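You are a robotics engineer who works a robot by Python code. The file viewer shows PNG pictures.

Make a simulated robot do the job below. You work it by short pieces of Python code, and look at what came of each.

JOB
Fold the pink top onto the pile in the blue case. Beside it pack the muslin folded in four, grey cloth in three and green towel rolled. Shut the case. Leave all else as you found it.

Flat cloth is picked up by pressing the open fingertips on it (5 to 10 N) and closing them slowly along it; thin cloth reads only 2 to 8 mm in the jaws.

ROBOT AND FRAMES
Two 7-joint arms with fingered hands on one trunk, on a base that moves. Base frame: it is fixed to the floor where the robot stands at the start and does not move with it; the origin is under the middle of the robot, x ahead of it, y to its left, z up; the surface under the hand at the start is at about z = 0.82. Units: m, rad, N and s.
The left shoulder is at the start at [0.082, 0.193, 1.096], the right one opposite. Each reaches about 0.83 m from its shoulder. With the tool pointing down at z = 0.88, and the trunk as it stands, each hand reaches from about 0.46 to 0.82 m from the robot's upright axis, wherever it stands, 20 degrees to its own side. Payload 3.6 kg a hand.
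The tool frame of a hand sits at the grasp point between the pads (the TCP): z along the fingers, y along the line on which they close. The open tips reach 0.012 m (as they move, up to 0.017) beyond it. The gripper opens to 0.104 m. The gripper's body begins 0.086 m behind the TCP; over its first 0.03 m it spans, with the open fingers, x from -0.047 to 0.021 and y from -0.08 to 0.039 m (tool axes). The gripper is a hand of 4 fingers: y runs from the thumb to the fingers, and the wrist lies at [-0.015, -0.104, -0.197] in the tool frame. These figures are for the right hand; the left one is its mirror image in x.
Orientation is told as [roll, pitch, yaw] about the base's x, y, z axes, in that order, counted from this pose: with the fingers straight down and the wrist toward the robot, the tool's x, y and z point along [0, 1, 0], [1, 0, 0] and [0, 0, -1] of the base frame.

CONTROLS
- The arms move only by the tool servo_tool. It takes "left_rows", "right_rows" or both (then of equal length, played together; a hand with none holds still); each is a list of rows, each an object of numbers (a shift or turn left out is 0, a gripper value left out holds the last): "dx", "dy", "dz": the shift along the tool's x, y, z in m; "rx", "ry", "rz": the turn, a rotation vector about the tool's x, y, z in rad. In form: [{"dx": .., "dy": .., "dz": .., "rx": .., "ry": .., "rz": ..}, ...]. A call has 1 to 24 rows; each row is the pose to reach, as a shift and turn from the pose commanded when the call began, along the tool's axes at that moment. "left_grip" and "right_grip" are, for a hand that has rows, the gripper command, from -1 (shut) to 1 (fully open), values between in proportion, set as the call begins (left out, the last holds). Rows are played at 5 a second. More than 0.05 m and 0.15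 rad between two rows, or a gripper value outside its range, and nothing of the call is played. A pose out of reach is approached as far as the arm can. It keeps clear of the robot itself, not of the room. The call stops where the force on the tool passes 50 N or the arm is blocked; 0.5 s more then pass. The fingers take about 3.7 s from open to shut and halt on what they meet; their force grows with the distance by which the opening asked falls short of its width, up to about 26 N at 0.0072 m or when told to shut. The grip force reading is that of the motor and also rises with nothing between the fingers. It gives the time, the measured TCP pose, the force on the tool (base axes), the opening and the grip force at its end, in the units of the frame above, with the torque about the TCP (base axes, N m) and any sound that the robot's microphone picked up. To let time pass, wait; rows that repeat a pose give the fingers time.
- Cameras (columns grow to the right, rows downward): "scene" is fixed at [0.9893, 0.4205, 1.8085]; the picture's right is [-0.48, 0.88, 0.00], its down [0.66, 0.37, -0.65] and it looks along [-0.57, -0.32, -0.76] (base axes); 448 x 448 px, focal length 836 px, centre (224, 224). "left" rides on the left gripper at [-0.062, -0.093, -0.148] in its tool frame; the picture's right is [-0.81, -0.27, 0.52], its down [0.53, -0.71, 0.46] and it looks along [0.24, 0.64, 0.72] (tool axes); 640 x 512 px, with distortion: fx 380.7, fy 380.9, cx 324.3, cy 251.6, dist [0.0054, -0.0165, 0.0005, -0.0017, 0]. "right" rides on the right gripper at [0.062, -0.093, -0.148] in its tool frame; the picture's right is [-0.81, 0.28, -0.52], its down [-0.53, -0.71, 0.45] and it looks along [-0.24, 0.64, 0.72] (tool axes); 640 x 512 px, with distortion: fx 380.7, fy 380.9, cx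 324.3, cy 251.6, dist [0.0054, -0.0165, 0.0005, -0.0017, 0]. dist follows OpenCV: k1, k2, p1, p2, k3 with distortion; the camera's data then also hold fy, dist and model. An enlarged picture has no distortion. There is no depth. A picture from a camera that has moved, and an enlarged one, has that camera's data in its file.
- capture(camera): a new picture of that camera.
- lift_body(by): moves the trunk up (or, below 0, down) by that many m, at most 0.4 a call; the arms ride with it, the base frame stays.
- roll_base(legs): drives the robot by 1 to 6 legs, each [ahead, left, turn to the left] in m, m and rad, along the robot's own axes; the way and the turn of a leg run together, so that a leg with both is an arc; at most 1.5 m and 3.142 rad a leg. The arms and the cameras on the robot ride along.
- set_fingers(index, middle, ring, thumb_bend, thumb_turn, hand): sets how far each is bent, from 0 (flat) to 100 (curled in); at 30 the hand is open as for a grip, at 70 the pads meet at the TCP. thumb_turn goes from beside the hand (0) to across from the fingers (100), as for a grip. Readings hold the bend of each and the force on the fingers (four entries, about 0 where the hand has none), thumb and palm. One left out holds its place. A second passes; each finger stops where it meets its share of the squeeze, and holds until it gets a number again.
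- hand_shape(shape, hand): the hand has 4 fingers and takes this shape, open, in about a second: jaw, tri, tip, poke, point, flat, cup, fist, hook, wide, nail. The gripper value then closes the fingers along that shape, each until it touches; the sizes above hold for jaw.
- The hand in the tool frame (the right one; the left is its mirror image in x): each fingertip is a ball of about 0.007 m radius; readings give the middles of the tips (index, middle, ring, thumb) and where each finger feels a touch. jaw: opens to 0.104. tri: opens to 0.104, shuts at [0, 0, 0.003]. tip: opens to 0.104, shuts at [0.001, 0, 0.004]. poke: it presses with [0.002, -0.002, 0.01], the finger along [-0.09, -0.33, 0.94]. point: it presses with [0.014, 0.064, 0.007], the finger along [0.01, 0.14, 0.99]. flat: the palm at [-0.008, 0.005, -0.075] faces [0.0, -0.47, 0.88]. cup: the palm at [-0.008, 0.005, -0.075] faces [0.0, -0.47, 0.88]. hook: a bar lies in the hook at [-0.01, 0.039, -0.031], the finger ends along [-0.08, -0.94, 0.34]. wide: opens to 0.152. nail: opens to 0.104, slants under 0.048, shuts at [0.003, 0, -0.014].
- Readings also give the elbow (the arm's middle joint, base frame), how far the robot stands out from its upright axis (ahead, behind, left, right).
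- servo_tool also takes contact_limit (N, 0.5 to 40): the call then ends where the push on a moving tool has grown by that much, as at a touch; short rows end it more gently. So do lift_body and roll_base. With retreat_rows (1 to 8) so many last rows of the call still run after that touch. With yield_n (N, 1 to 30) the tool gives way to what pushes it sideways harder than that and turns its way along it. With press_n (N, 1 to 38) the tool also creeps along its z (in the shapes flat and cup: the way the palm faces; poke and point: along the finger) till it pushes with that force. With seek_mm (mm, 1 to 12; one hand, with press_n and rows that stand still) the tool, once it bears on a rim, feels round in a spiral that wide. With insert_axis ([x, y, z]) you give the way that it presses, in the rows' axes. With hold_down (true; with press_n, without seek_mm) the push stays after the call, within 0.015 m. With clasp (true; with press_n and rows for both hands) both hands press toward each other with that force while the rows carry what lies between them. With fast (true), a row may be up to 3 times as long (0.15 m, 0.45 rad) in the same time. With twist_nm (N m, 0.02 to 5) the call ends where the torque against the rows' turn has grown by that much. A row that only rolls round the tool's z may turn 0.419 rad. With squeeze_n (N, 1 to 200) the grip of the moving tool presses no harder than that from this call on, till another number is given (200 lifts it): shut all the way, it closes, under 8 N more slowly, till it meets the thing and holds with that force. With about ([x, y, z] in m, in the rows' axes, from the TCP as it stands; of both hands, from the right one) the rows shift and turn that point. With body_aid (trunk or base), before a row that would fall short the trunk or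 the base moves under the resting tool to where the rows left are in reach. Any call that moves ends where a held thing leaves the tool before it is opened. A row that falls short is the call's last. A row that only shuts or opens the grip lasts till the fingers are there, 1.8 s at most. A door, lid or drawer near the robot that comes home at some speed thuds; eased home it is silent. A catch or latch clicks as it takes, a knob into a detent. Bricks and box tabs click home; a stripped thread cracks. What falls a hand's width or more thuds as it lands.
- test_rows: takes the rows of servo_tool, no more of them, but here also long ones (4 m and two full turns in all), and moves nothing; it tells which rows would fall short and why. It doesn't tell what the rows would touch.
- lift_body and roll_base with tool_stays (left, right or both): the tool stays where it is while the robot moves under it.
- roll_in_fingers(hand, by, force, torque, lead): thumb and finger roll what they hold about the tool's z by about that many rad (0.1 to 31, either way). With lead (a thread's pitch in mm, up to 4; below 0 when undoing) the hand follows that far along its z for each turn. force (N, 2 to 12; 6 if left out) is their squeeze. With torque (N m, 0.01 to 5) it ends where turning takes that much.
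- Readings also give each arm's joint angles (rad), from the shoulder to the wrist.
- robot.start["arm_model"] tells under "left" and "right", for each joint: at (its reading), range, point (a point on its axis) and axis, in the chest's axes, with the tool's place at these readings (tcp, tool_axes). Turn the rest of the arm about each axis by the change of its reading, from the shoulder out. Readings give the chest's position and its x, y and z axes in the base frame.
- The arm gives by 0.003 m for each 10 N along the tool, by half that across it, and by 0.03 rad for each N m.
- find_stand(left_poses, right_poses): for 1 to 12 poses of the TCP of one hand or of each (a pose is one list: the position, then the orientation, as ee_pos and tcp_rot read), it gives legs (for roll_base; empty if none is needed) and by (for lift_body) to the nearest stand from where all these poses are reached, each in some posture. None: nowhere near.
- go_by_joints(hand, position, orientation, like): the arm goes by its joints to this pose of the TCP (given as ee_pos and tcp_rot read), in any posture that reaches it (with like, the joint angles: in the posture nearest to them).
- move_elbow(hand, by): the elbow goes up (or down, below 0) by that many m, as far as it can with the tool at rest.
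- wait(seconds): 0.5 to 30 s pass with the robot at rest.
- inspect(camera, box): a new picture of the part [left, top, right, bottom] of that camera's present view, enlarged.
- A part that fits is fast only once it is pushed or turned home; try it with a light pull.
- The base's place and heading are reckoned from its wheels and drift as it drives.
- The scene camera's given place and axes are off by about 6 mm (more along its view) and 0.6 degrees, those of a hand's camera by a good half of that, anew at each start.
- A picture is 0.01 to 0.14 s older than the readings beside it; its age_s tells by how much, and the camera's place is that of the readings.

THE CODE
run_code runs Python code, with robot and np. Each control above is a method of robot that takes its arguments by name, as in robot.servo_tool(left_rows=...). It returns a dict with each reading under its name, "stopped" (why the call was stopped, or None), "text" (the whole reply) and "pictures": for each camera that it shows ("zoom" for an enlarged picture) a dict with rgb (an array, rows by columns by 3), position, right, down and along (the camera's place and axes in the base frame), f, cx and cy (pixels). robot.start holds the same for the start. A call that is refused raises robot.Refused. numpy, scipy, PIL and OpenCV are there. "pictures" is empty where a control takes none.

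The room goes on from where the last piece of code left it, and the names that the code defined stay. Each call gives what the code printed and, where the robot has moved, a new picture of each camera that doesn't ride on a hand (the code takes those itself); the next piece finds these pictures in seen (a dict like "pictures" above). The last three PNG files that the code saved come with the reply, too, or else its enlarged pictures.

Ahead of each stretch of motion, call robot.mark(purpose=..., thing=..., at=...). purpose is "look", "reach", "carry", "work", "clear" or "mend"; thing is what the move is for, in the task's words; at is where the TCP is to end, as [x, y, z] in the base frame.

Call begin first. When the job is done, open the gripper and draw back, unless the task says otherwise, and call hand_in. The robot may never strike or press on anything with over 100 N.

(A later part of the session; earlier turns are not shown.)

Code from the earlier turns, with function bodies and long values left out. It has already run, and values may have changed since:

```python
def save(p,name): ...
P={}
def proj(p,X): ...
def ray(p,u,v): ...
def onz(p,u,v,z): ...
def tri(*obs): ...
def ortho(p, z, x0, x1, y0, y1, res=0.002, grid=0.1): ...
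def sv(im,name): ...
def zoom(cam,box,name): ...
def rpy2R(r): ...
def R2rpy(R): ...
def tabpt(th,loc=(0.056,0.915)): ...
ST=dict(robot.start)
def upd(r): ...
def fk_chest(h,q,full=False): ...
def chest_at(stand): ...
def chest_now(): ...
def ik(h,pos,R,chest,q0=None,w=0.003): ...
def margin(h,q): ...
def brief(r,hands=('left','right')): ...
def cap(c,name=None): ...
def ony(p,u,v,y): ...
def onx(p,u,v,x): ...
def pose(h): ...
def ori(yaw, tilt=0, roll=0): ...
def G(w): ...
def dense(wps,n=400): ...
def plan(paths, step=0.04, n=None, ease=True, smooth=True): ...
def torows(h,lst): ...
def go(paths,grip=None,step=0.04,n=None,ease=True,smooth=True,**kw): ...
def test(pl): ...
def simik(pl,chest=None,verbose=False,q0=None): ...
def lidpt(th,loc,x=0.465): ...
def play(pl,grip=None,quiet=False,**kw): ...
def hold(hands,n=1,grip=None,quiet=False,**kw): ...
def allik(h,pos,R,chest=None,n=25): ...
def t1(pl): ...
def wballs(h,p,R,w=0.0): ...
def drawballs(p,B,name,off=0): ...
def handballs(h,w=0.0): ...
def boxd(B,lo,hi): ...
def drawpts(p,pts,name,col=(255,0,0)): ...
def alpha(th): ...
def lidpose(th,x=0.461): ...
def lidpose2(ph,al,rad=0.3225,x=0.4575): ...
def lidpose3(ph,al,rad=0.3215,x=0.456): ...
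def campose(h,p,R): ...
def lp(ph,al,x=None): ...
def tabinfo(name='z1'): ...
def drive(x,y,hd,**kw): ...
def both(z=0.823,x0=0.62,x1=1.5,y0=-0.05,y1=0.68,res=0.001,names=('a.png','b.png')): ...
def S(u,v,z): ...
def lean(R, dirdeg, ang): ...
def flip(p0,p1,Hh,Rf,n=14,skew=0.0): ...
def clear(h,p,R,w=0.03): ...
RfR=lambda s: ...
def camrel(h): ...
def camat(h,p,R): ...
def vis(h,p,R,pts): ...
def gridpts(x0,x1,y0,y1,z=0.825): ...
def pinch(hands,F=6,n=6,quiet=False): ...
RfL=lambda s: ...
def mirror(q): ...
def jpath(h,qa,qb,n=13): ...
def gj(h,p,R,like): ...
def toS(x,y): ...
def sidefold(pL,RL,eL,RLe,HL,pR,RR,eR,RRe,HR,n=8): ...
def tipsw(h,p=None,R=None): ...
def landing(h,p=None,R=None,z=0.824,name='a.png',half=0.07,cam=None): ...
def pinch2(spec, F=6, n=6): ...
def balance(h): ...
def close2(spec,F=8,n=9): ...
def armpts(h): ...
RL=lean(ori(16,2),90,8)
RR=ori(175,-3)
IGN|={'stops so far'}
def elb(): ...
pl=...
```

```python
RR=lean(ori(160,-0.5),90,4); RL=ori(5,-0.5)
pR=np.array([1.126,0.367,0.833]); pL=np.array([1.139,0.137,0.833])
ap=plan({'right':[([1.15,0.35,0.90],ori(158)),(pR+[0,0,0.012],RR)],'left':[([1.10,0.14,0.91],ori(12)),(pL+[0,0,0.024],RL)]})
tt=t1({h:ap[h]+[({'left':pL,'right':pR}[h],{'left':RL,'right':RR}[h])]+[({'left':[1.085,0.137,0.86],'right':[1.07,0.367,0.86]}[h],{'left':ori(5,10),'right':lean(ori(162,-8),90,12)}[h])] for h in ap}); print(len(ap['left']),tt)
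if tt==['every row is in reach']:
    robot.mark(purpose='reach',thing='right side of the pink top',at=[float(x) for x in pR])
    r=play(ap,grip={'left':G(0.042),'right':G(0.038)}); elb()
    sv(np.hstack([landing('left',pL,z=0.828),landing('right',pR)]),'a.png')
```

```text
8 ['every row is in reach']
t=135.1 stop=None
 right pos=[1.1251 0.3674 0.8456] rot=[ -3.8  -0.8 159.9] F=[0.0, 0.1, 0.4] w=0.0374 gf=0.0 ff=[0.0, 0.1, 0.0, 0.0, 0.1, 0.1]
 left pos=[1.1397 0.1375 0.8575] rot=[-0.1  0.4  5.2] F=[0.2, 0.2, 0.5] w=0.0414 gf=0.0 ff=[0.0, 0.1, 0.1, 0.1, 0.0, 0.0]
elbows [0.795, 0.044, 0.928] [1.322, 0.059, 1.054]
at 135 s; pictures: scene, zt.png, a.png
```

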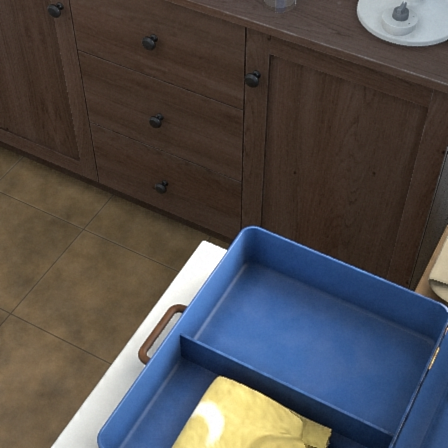

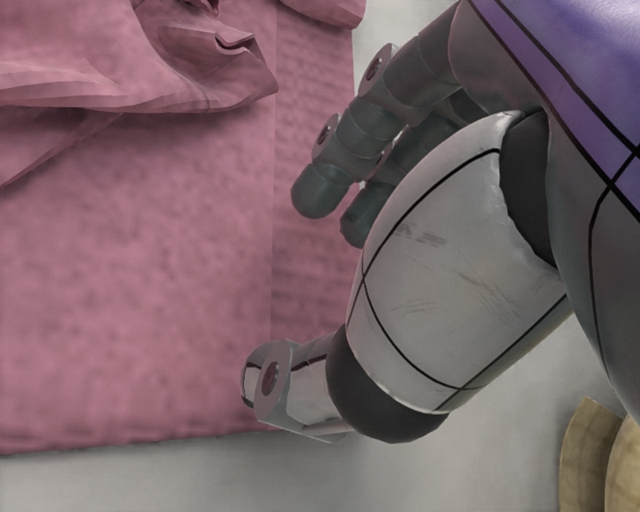

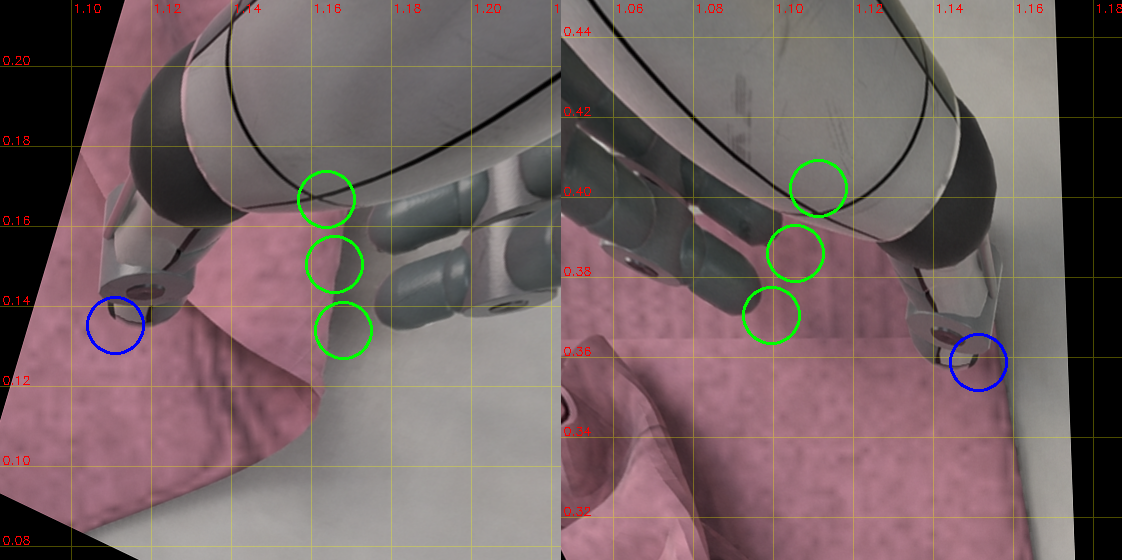

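```python
r=upd(robot.move_elbow(hand='left',by=0.12)); elb()
pL=np.array([1.142,0.139,0.833])
r=go({'left':[(pL+[0,0,0.002],RL)],'right':[(pR+[0,0,0.002],RR)]},n=3,quiet=True)
r=hold(['left','right'],2,press_n=8,quiet=True)
for h in('left','right'): print(h,balance(h),np.round(np.degrees(ST[h+'_tcp_rot']),1),ST[h+'_finger forces'])
r=close2({'left':-0.018,'right':0.018}); elb()
zoom('left',[220,220,440,440],'z1'); zoom('right',[200,220,420,440],'z2');
```

```text
elbows [0.758, 0.061, 1.042] [1.323, 0.059, 1.054]
left (array([ 0.0015, -0.0352]), array([0.1, 0.3, 7.1]), array([-0.01,  0.25, -0.02])) [0.1 0.5 4.7] [0.1, 0.1, 0.0, 0.0, 0.0, 0.0]
right (array([ 0.0037, -0.0153]), array([0.2, 0. , 6.9]), array([-0.06, -0.09,  0.  ])) [ -3.9  -0.9 159.8] [0.1, 0.0, 0.1, 0.1, 0.0, 0.0]
t=140.6 stop=None
 left pos=[1.1246 0.1379 0.833 ] rot=[0.4 0.4 4.7] F=[-0.1, 2.1, 8.2] w=0.0000 gf=25.9 ff=[0.0, 0.3, 0.0, 0.0, 0.0, 0.1]
 right pos=[1.1095 0.3739 0.8329] rot=[ -3.9  -0.9 159.8] F=[1.3, -1.4, 7.2] w=0.0000 gf=26.0 ff=[0.0, 0.0, 0.0, 0.0, 0.0, 0.0]
elbows [0.745, 0.056, 1.029] [1.302, 0.065, 1.043]
at 141 s; pictures: scene, z1.png, z2.png
```

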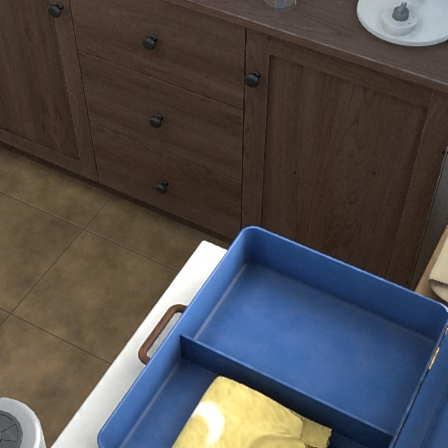

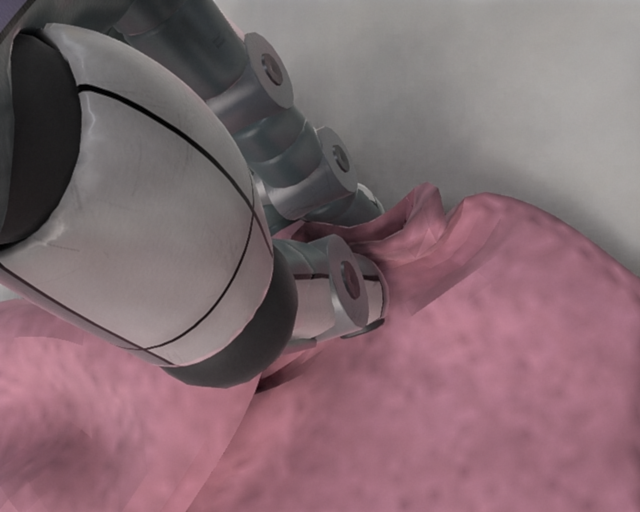

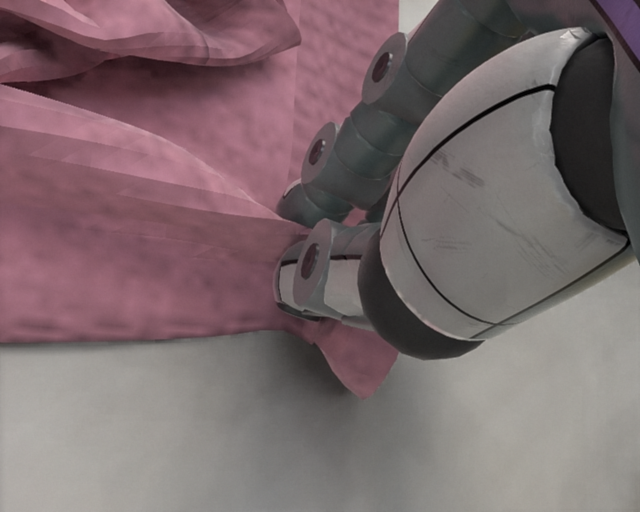

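```python
r=robot.capture(camera='left'); P['left']=r['pictures']['left']; print(r['text'][:600])
cap('right','right'); save(P['left'],'left.png')
pL2,RL2=pose('left'); pR2,RR2=pose('right'); print(pL2,pR2,ST['t'])
sf=sidefold(pL2,RL2,np.array([1.066,0.140,0.852]),ori(5,10),0.028,pR2,RR2,np.array([1.072,0.372,0.849]),lean(ori(163,-8),90,12),0.024,n=7)
print(t1(sf))
```

```text
taken
[1.1246 0.1379 0.833 ] [1.1095 0.3739 0.8329] 140.6
['every row is in reach']
at 141 s; pictures: scene, right.png, left.png
```

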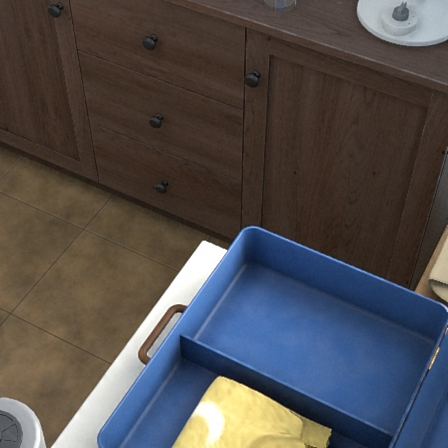

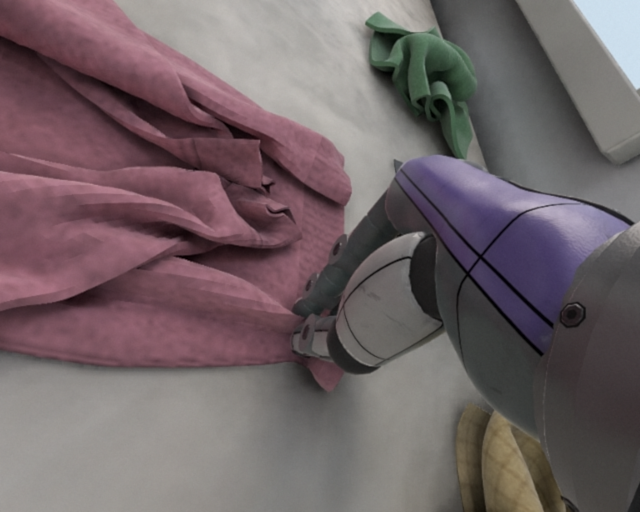

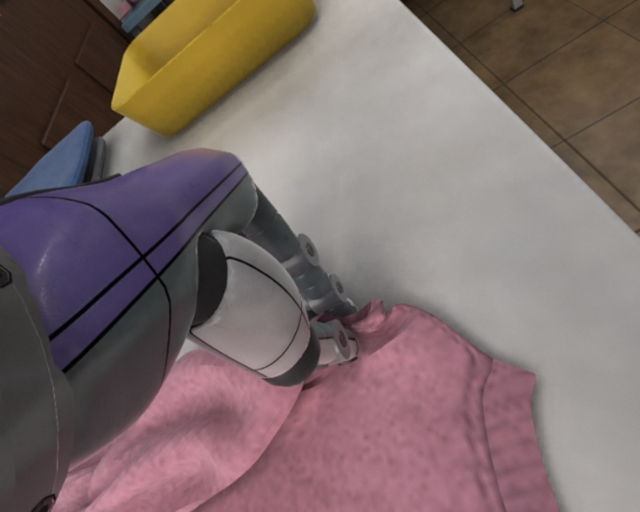

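```python
robot.mark(purpose='work',thing='fold in the right side of the pink top',at=[1.072,0.372,0.849])
r=play(sf); elb()
cap('left','left'); cap('right','right');
sv(np.hstack([ortho(P['left'],0.832,0.88,1.23,0.03,0.45,0.0007,0.05),ortho(P['right'],0.832,0.88,1.23,0.03,0.45,0.0007,0.05)]),'a.png')
```

```text
t=142.9 stop=None
 left pos=[1.0648 0.1401 0.8479] rot=[-0.3 -9.6  5.1] F=[0.6, 1.0, 0.4] w=0.0000 gf=26.0 ff=[0.1, 0.0, 0.0, 0.0, 0.0, 0.1]
 right pos=[1.0712 0.3721 0.8446] rot=[-11.6   4.3 162.1] F=[0.0, -0.2, 0.6] w=0.0000 gf=26.0 ff=[0.0, 0.0, 0.0, 0.1, 0.1, 0.1]
  !! left off by 0.004
  !! right off by 0.004
elbows [0.669, 0.016, 1.011] [1.288, 0.067, 1.063]
at 143 s; pictures: scene, left.png, right.png, a.png
```

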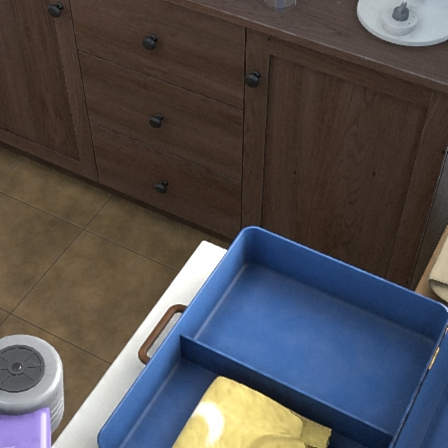

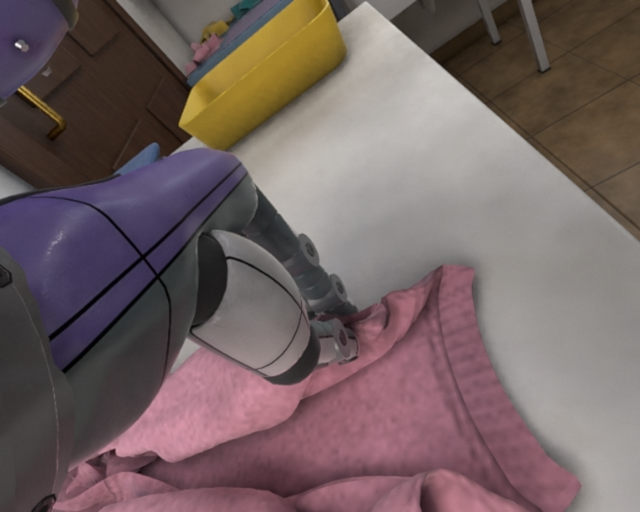

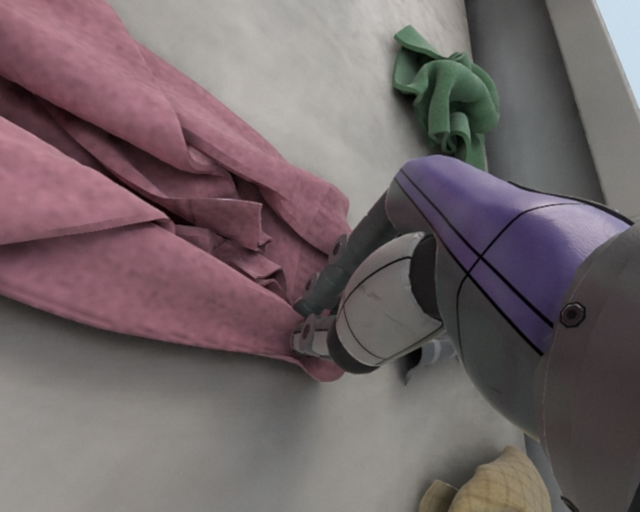

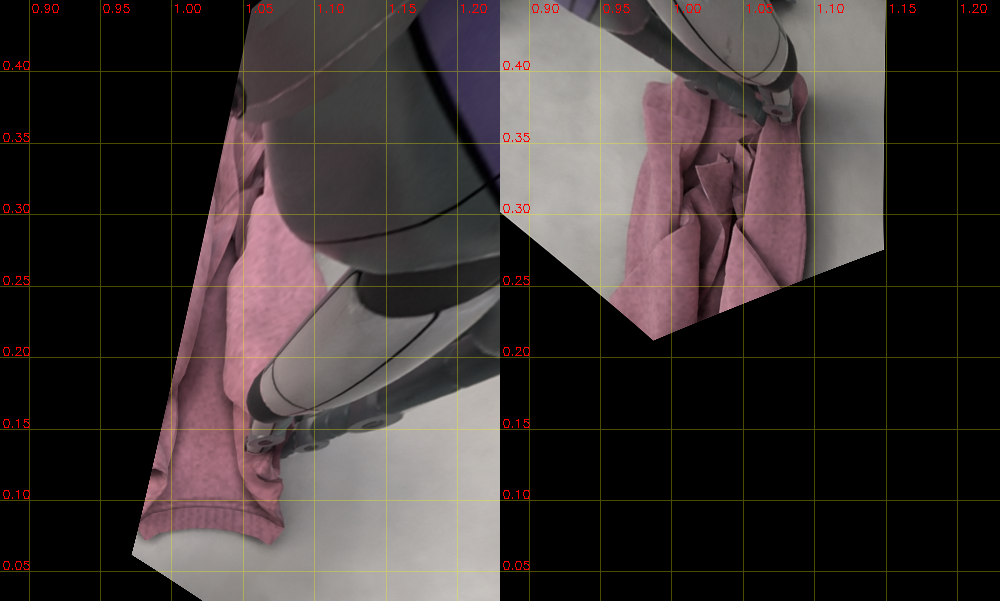

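```python
RL=ori(5,-3); RR=lean(ori(163,2),90,8)
r=go({'left':[([1.086,0.139,0.843],RL)],'right':[([1.087,0.371,0.840],RR)]},n=3,quiet=True)
robot.mark(purpose='clear',thing='right side of the pink top',at=[1.2,0.12,0.99])
r=go({'left':[([1.072,0.138,0.843],RL)],'right':[([1.073,0.375,0.840],RR)]},grip={'left':G(0.026),'right':G(0.026)},n=5,ease=False,quiet=True)
pl=plan({'left':[([1.064,0.138,0.89],RL),([0.97,0.11,0.95],ori(28,-3)),([0.90,0.10,0.98],ori(48,-8))],'right':[([1.066,0.376,0.885],RR),([1.12,0.28,0.96],ori(150,-3)),([1.17,0.12,0.98],ori(132,-8))]}); print(t1(pl))
r=play(pl,grip={'left':G(0.04),'right':G(0.04)}); elb()
cap('left','left'); cap('right','right');
sv(np.hstack([ortho(P['left'],0.832,0.88,1.23,0.03,0.45,0.0007,0.05),ortho(P['right'],0.832,0.88,1.23,0.03,0.45,0.0007,0.05)]),'a.png')
```

```text
['every row is in reach']
t=148.4 stop=None
 left pos=[0.9006 0.1    0.9802] rot=[ 0.   8.2 48. ] F=[0.0, -0.1, 0.3] w=0.0400 gf=0.1 ff=[0.0, 0.0, 0.0, 0.1, 0.0, 0.1]
 right pos=[1.1711 0.1195 0.9784] rot=[ -0.1   7.6 132. ] F=[0.1, 0.3, -0.5] w=0.0405 gf=0.0 ff=[0.0, 0.0, 0.1, 0.0, 0.0, 0.0]
elbows [0.59, -0.069, 1.109] [1.48, -0.07, 1.134]
at 148 s; pictures: scene, left.png, right.png, a.png
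```

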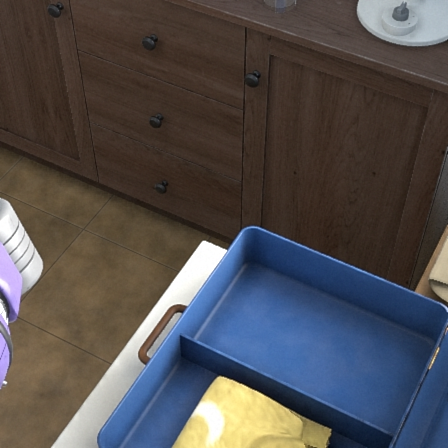

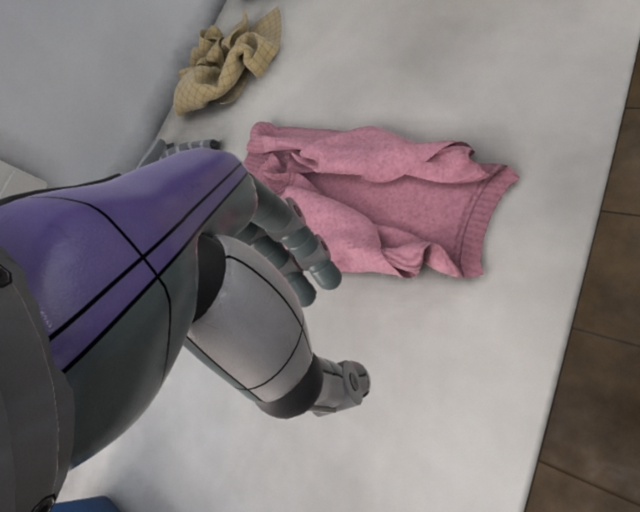

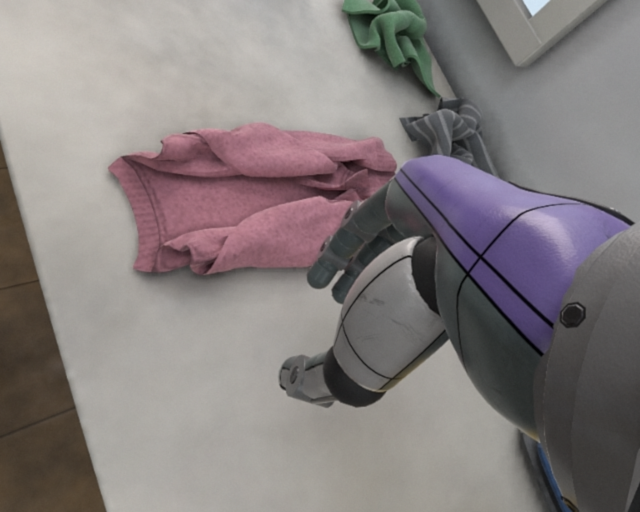

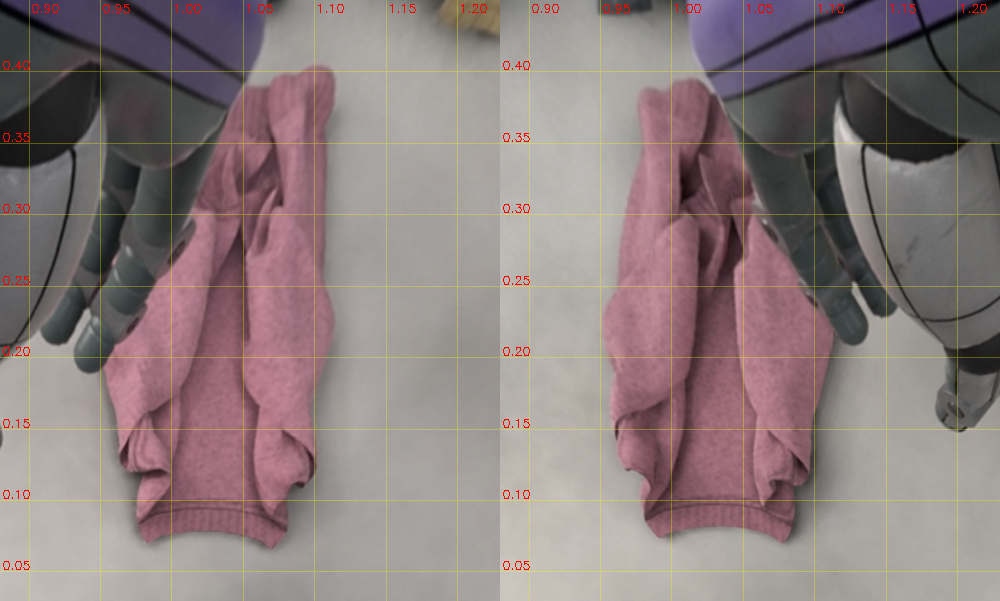

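```python
def handgap(pL,RL,pR,RR,w=0.04):
    A=wballs('left',np.asarray(pL,float),RL,w);B=wballs('right',np.asarray(pR,float),RR,w)
    return round(float((np.linalg.norm(A[:,None,:3]-B[None,:,:3],axis=2)-A[:,3,None]-B[None,:,3]).min()),3)
RL=lean(ori(58,3),-32,7); RR=lean(ori(122,3),212,7)
pL=np.array([0.985,0.106,0.834]); pR=np.array([1.078,0.105,0.834])
print(handgap(pL,RL,pR,RR), tipsw('left',pL,RL),tipsw('right',pR,RR))
ap=plan({'left':[([0.975,0.103,0.90],RL),(pL+[0,0,0.025],RL)],'right':[([1.088,0.103,0.90],RR),(pR+[0,0,0.025],RR)]})
hf=sidefold(pL,RL,np.array([0.983,0.335,0.866]),lean(ori(50,-8),-32,7),0.075,pR,RR,np.array([1.083,0.335,0.866]),lean(ori(130,-8),212,7),0.075,n=12)
print(t1({h:ap[h]+[({'left':pL,'right':pR}[h],{'left':RL,'right':RR}[h])]+hf[h] for h in ap}))
```

```text
0.019 [[1.0044 0.1252 0.832 ]
 [0.9908 0.1348 0.8299]
 [0.9765 0.1437 0.832 ]
 [0.9706 0.0825 0.8286]] [[1.0583 0.1238 0.8323]
 [1.072  0.134  0.8303]
 [1.0872 0.1434 0.8321]
 [1.0923 0.0815 0.8301]]
['every row is in reach']
at 148 s; pictures: scene
```

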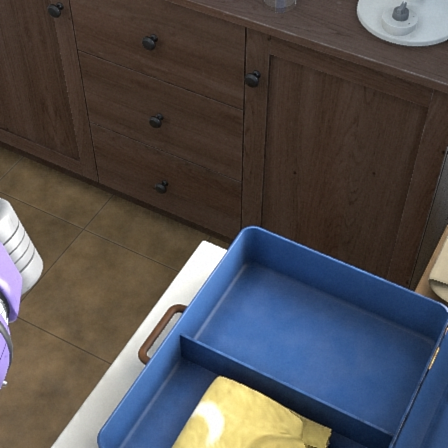

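```python
robot.mark(purpose='reach',thing='shoulders of the pink top',at=[float(x) for x in pL])
r=play(ap); elb()
if min(ST['left_elbow'][2],ST['right_elbow'][2])>0.96 and not r['stopped']:
    r=go({'left':[(pL+[0,0,0.004],RL)],'right':[(pR+[0,0,0.004],RR)]},n=3,quiet=True)
    r=hold(['left','right'],3,press_n=8,quiet=True)
    for h in('left','right'): print(h,balance(h),ST[h+'_ee_pos'],ST[h+'_finger forces'])
    r=close2({'left':0.008,'right':0.008}); elb()
cap('left','left'); cap('right','right');
```

```text
t=149.8 stop=None
 left pos=[0.9849 0.1061 0.8588] rot=[-6.8 -3.  58.2] F=[0.3, 0.3, 0.0] w=0.0400 gf=0.1 ff=[0.0, 0.0, 0.1, 0.0, 0.0, 0.0]
 right pos=[1.0782 0.1042 0.8592] rot=[  6.8  -2.9 121.8] F=[-0.1, 0.3, 0.5] w=0.0405 gf=0.0 ff=[0.1, 0.0, 0.0, 0.1, 0.1, 0.0]
elbows [0.609, -0.034, 1.051] [1.454, -0.023, 1.079]
left (array([0.011 , 0.0213]), array([-0.5,  0.4,  5.9]), array([ 0.14, -0.01,  0.02])) [0.9855, 0.1065, 0.8354] [0.0, 0.0, 0.0, 0.1, 0.0, 0.0]
right (array([-0.0097,  0.0126]), array([0.8, 1. , 6.3]), array([ 0.1 , -0.01, -0.01])) [1.0776, 0.1053, 0.8356] [0.0, 0.0, 0.0, 0.1, 0.0, 0.0]
t=154.4 stop=None
 left pos=[0.9905 0.1136 0.8355] rot=[-6.9 -3.3 58.5] F=[1.0, 0.5, 7.2] w=0.0000 gf=25.4 ff=[0.0, 0.1, 0.0, 0.0, 0.0, 0.0]
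 right pos=[1.0722 0.1113 0.8352] rot=[  7.2  -3.1 121.9] F=[-0.4, -0.1, 7.4] w=0.0000 gf=26.0 ff=[0.0, 0.0, 0.0, 0.0, 0.0, 0.0]
elbows [0.615, -0.028, 1.035] [1.449, -0.015, 1.062]
at 155 s; pictures: scene, left.png, right.png
```

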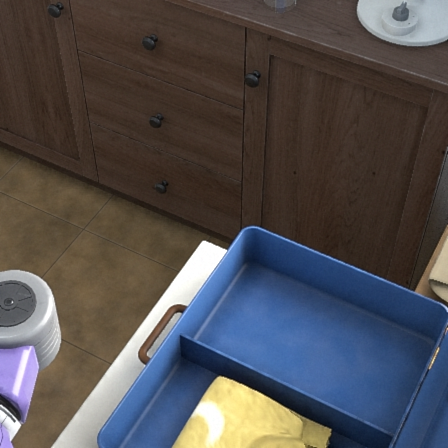

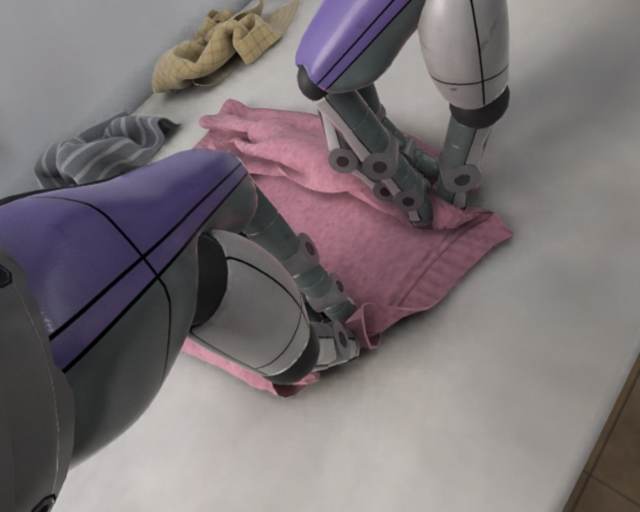

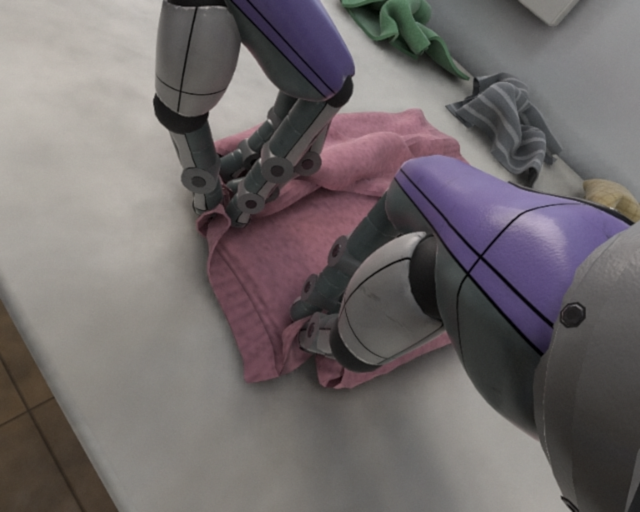

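```python
pL2,RL2=pose('left'); pR2,RR2=pose('right')
hf=sidefold(pL2,RL2,np.array([0.990,0.335,0.872]),lean(ori(52,-8),-32,7),0.07,pR2,RR2,np.array([1.080,0.333,0.872]),lean(ori(128,-8),212,7),0.07,n=13)
print(t1(hf),handgap(*hf['left'][-1],*hf['right'][-1],0.0))
robot.mark(purpose='work',thing='fold the pink top in half',at=[0.99,0.335,0.872])
r=play({h:hf[h][:6] for h in hf}); elb()
cap('left','z1')
if min(r['left_gripper_force'],r['right_gripper_force'])>15:
    r=play({h:hf[h][6:] for h in hf}); elb()
cap('left','left'); cap('right','right');
```

```text
['every row is in reach'] 0.015
t=156.7 stop=None
 left pos=[0.9898 0.2129 0.9176] rot=[-7.2  1.6 55.3] F=[0.1, 0.3, 0.1] w=0.0000 gf=25.8 ff=[0.0, 0.0, 0.0, 0.1, 0.0, 0.0]
 right pos=[1.077  0.2117 0.9181] rot=[  7.    2.  124.7] F=[0.5, -0.1, -0.1] w=0.0000 gf=25.8 ff=[0.0, 0.0, 0.0, 0.0, 0.1, 0.0]
elbows [0.654, 0.006, 1.08] [1.414, 0.007, 1.109]
t=158.8 stop=None
 left pos=[0.9905 0.3345 0.8707] rot=[-6.7  7.3 50.7] F=[0.5, 0.2, 0.1] w=0.0000 gf=25.3 ff=[0.0, 0.0, 0.1, 0.1, 0.0, 0.1]
 right pos=[1.0794 0.3331 0.8725] rot=[  7.3   7.2 129.3] F=[0.0, 0.4, 0.7] w=0.0000 gf=26.4 ff=[0.0, 0.1, 0.0, 0.1, 0.0, 0.1]
elbows [0.75, 0.058, 1.055] [1.324, 0.058, 1.071]
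at 159 s; pictures: scene, z1.png, left.png, right.png
```

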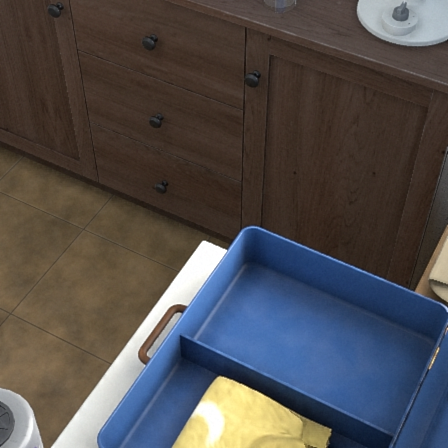

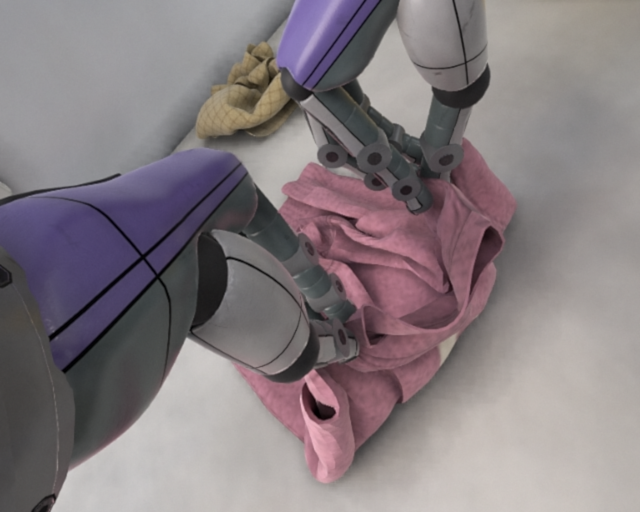

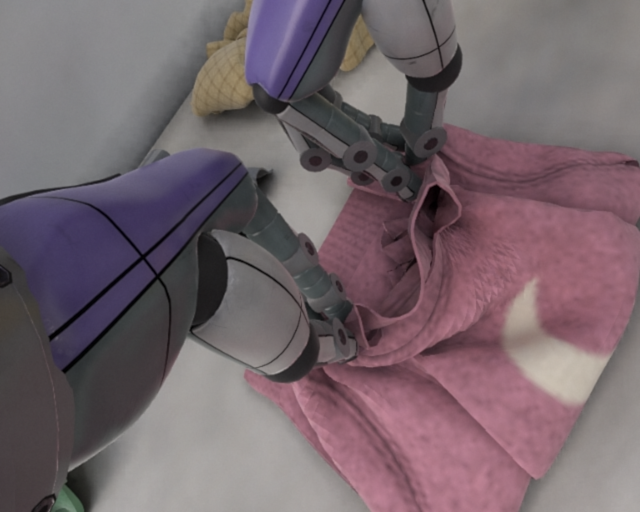

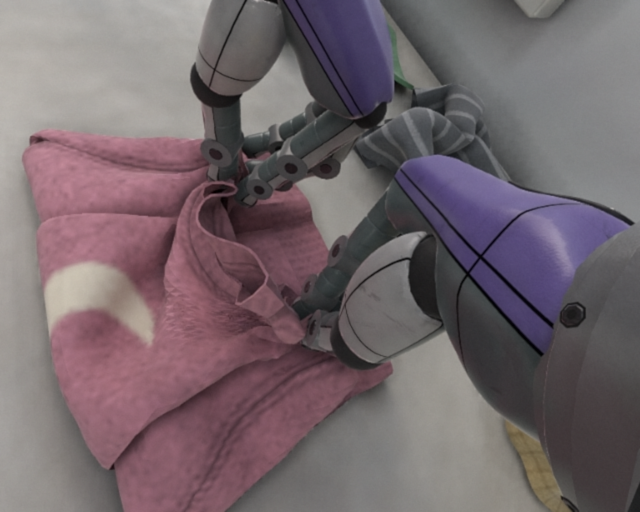

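```python
sv(np.hstack([ortho(P['left'],0.838,0.86,1.21,0.12,0.47,0.0006,0.05),ortho(P['right'],0.838,0.86,1.21,0.12,0.47,0.0006,0.05)]),'a.png')
```

```text
at 159 s; pictures: a.png
```

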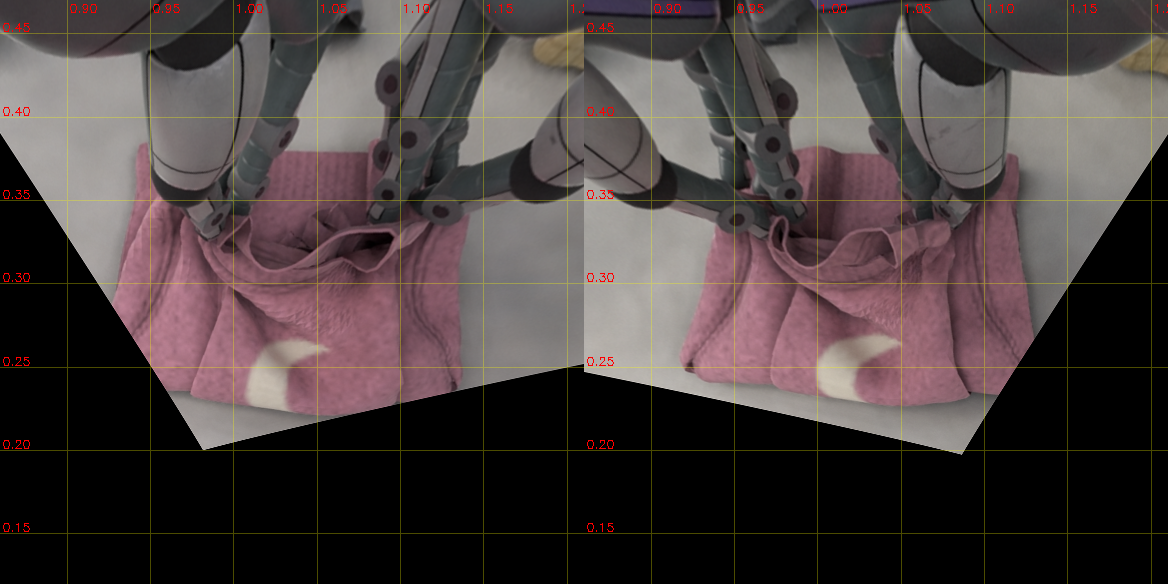

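```python
pL2,RL2=pose('left'); pR2,RR2=pose('right')
RLe=lean(ori(55,3),-32,7); RRe=lean(ori(125,3),212,7)
hf=sidefold(pL2,RL2,np.array([0.987,0.100,0.842]),RLe,0.06,pR2,RR2,np.array([1.079,0.099,0.842]),RRe,0.06,n=12)
print(t1(hf))
robot.mark(purpose='mend',thing='open the half fold of the pink top again',at=[0.987,0.10,0.842])
r=play(hf); elb()
r=go({'left':[([0.980,0.092,0.840],RLe)],'right':[([1.086,0.091,0.840],RRe)]},grip={'left':G(0.03),'right':G(0.03)},n=5,ease=False,quiet=True)
pl=plan({'left':[([0.972,0.088,0.885],RLe),([0.87,0.16,0.98],ori(55,-8))],'right':[([1.094,0.087,0.885],RRe),([1.17,0.10,0.98],ori(125,-8))]}); print(t1(pl))
r=play(pl,grip={'left':G(0.036),'right':G(0.036)}); elb()
cap('left','left'); cap('right','right');
sv(np.hstack([ortho(P['left'],0.828,0.86,1.21,0.02,0.44,0.0007,0.05),ortho(P['right'],0.828,0.86,1.21,0.02,0.44,0.0007,0.05)]),'a.png')
```

```text
['every row is in reach']
t=163.4 stop=None
 left pos=[0.9876 0.1003 0.8442] rot=[-7.2 -3.1 55.7] F=[0.0, 0.4, 0.0] w=0.0000 gf=25.7 ff=[0.0, 0.1, 0.0, 0.1, 0.0, 0.0]
 right pos=[1.0784 0.0989 0.841 ] rot=[  6.6  -3.6 124.4] F=[0.1, 0.2, 0.9] w=0.0000 gf=25.7 ff=[0.0, 0.0, 0.1, 0.0, 0.0, 0.0]
elbows [0.608, -0.036, 1.043] [1.458, -0.025, 1.068]
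['every row is in reach']
t=166.9 stop=None
 left pos=[0.87   0.1595 0.98  ] rot=[-0.2  8.  55. ] F=[0.5, -0.1, 0.1] w=0.0367 gf=0.1 ff=[0.0, 0.1, 0.0, 0.0, 0.0, 0.0]
 right pos=[1.1705 0.1001 0.98  ] rot=[  0.    7.8 125.1] F=[-0.2, 0.4, 0.4] w=0.0359 gf=0.1 ff=[0.0, 0.0, 0.0, 0.0, 0.0, 0.1]
elbows [0.594, -0.063, 1.108] [1.483, -0.073, 1.129]
at 167 s; pictures: scene, left.png, right.png, a.png
```

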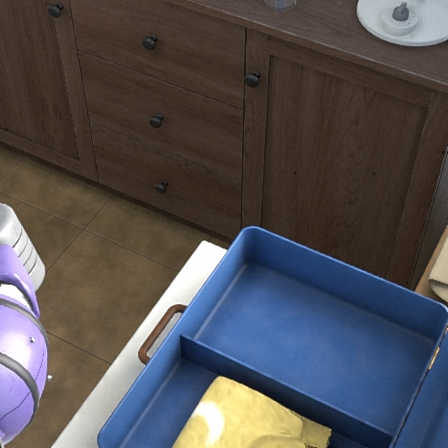

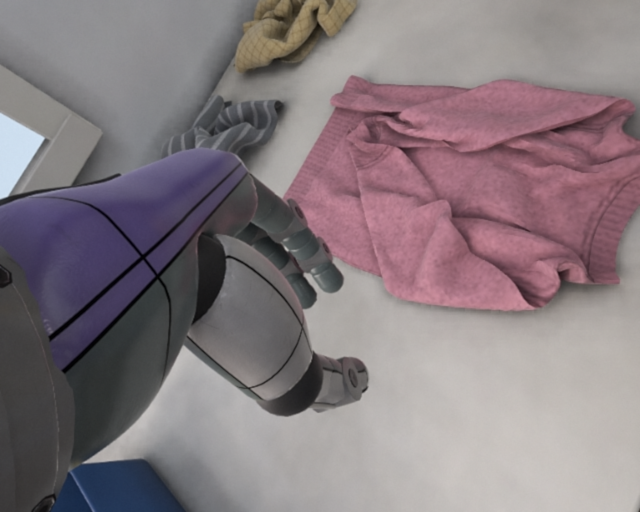

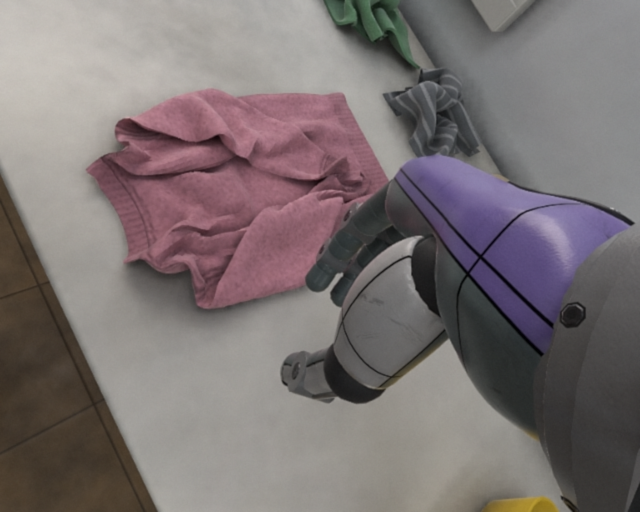

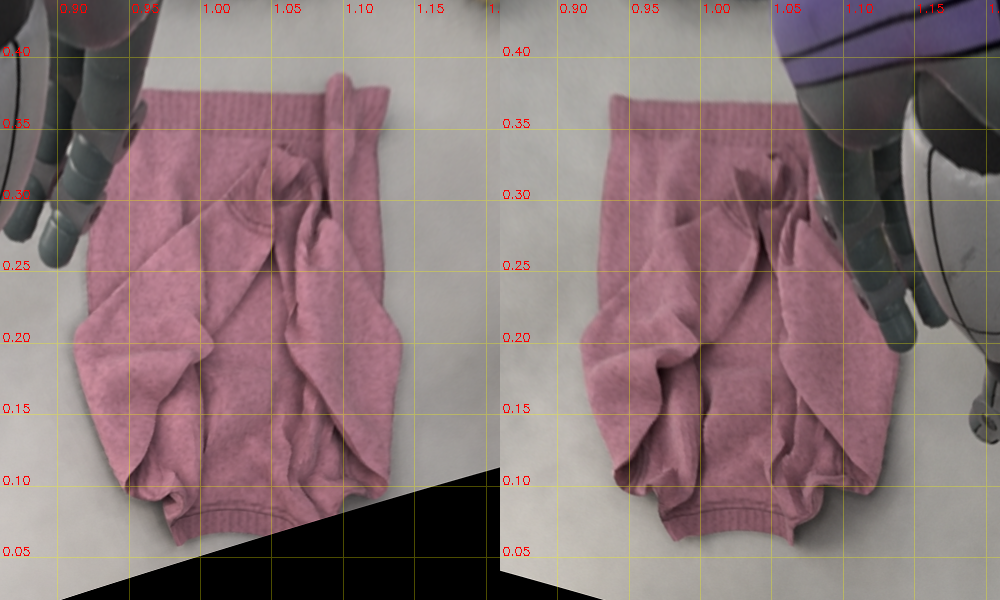

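```python
RR=ori(97,0.3); RL=ori(80,0.3)
pR=np.array([1.119,0.345,0.833]); pL=np.array([1.120,0.140,0.834])
ap=plan({'right':[([1.16,0.27,0.95],ori(110,-3)),([1.122,0.342,0.885],RR),(pR+[0,0,0.014],RR)],'left':[([0.97,0.14,0.96],ori(65,-3)),([1.10,0.14,0.90],ori(78)),(pL+[0,0,0.024],RL)]})
print(min(handgap(*a,*b) for a,b in zip(ap['left'],ap['right'])))
pR2=pR+[0.035,0,0]; pL2=pL+[0.035,0,0]
sf=sidefold(pL2,RL,np.array([0.975,0.14,0.858]),ori(85),0.075,pR2,RR,np.array([0.995,0.345,0.852]),ori(97,4),0.07,n=10)
print(t1({h:ap[h][::2]+[ap[h][-1]]+[({'left':pL2,'right':pR2}[h],{'left':RL,'right':RR}[h])]+sf[h] for h in ap}))
```

```text
0.058
['every row is in reach']
at 167 s; pictures: scene
```

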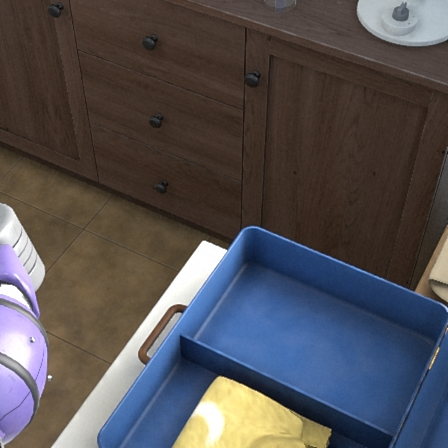

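```python
robot.mark(purpose='reach',thing='right side of the pink top',at=[float(x) for x in pR])
r=play(ap); elb()
sv(np.hstack([landing('left',pL,z=0.829),landing('right',pR)]),'a.png'); cap('right','right');
```

```text
t=169.4 stop=None
 right pos=[1.1183 0.3449 0.8464] rot=[-0.3 -0.2 97.2] F=[0.4, 0.3, 0.7] w=0.0359 gf=0.3 ff=[0.0, 0.1, 0.0, 0.1, 0.1, 0.0]
 left pos=[1.1195 0.1412 0.8572] rot=[-0.1 -0.5 79.9] F=[0.3, 0.5, 0.2] w=0.0367 gf=0.0 ff=[0.0, 0.0, 0.0, 0.0, 0.0, 0.0]
elbows [0.801, 0.067, 1.095] [1.356, 0.046, 1.075]
at 169 s; pictures: scene, zt.png, a.png, right.png
```

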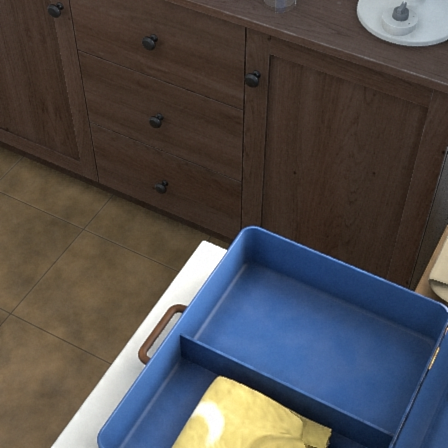

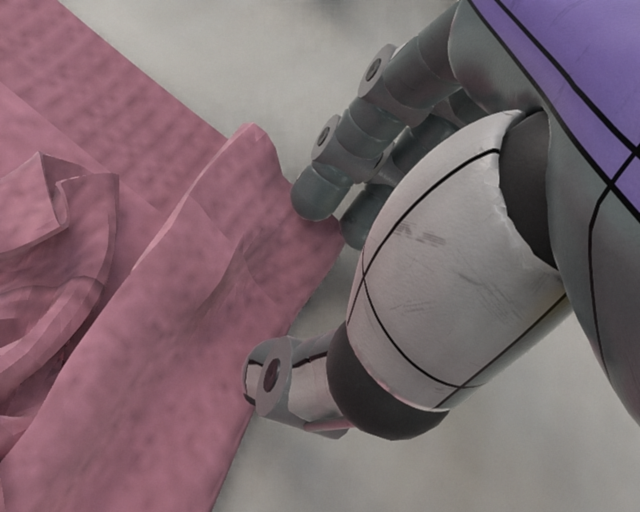

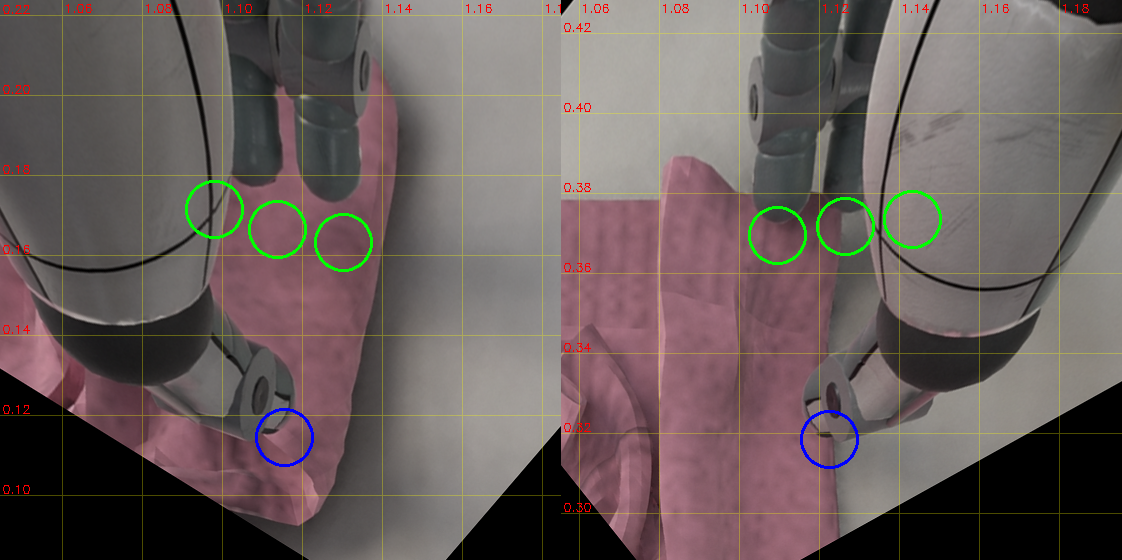

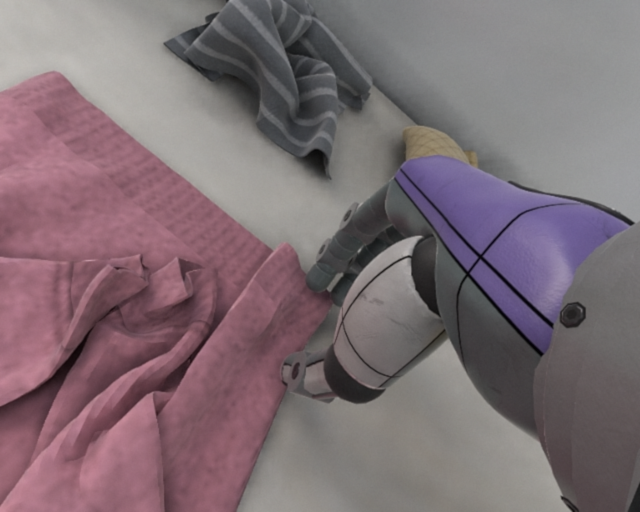

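```python
RR=ori(92,0.3); pR=np.array([1.116,0.348,0.833]); pL=np.array([1.123,0.140,0.834])
r=go({'left':[(pL+[0,0,0.003],RL)],'right':[(pR+[0,0,0.002],RR)]},n=3,quiet=True)
r=hold(['left','right'],2,press_n=5,quiet=True)
for h in('left','right'): print(h,balance(h),ST[h+'_ee_pos'])
robot.mark(purpose='work',thing='smooth the pleats out of the pink top',at=[1.151,0.348,0.833])
r=go({'left':[(pose('left')[0]+[0.036,-0.006,0],pose('left')[1])],'right':[(pose('right')[0]+[0.035,0.002,0],pose('right')[1])]},n=5,press_n=5)
cap('left','left'); cap('right','right');
```

```text
left (array([ 0.0066, -0.0011]), array([-0.1, -0.2,  3. ]), array([0.  , 0.02, 0.01])) [1.1227, 0.1401, 0.8349]
right (array([ 0.0146, -0.0268]), array([0.2, 0.4, 2.2]), array([-0.06,  0.03,  0.02])) [1.1161, 0.3481, 0.8336]
t=172.8 stop=None
 left pos=[1.1583 0.1344 0.8349] rot=[ 0.2 -0.5 80.3] F=[-1.1, 0.4, 4.0] w=0.0378 gf=0.0 ff=[0.0, 0.1, 0.0, 0.1, 0.1, 0.0]
 right pos=[1.1491 0.3499 0.833 ] rot=[ 0.3 -0.4 92. ] F=[-0.9, -0.1, 5.5] w=0.0370 gf=0.0 ff=[0.1, 0.1, 0.1, 0.1, 0.1, 0.0]
at 173 s; pictures: scene, left.png, right.png
```

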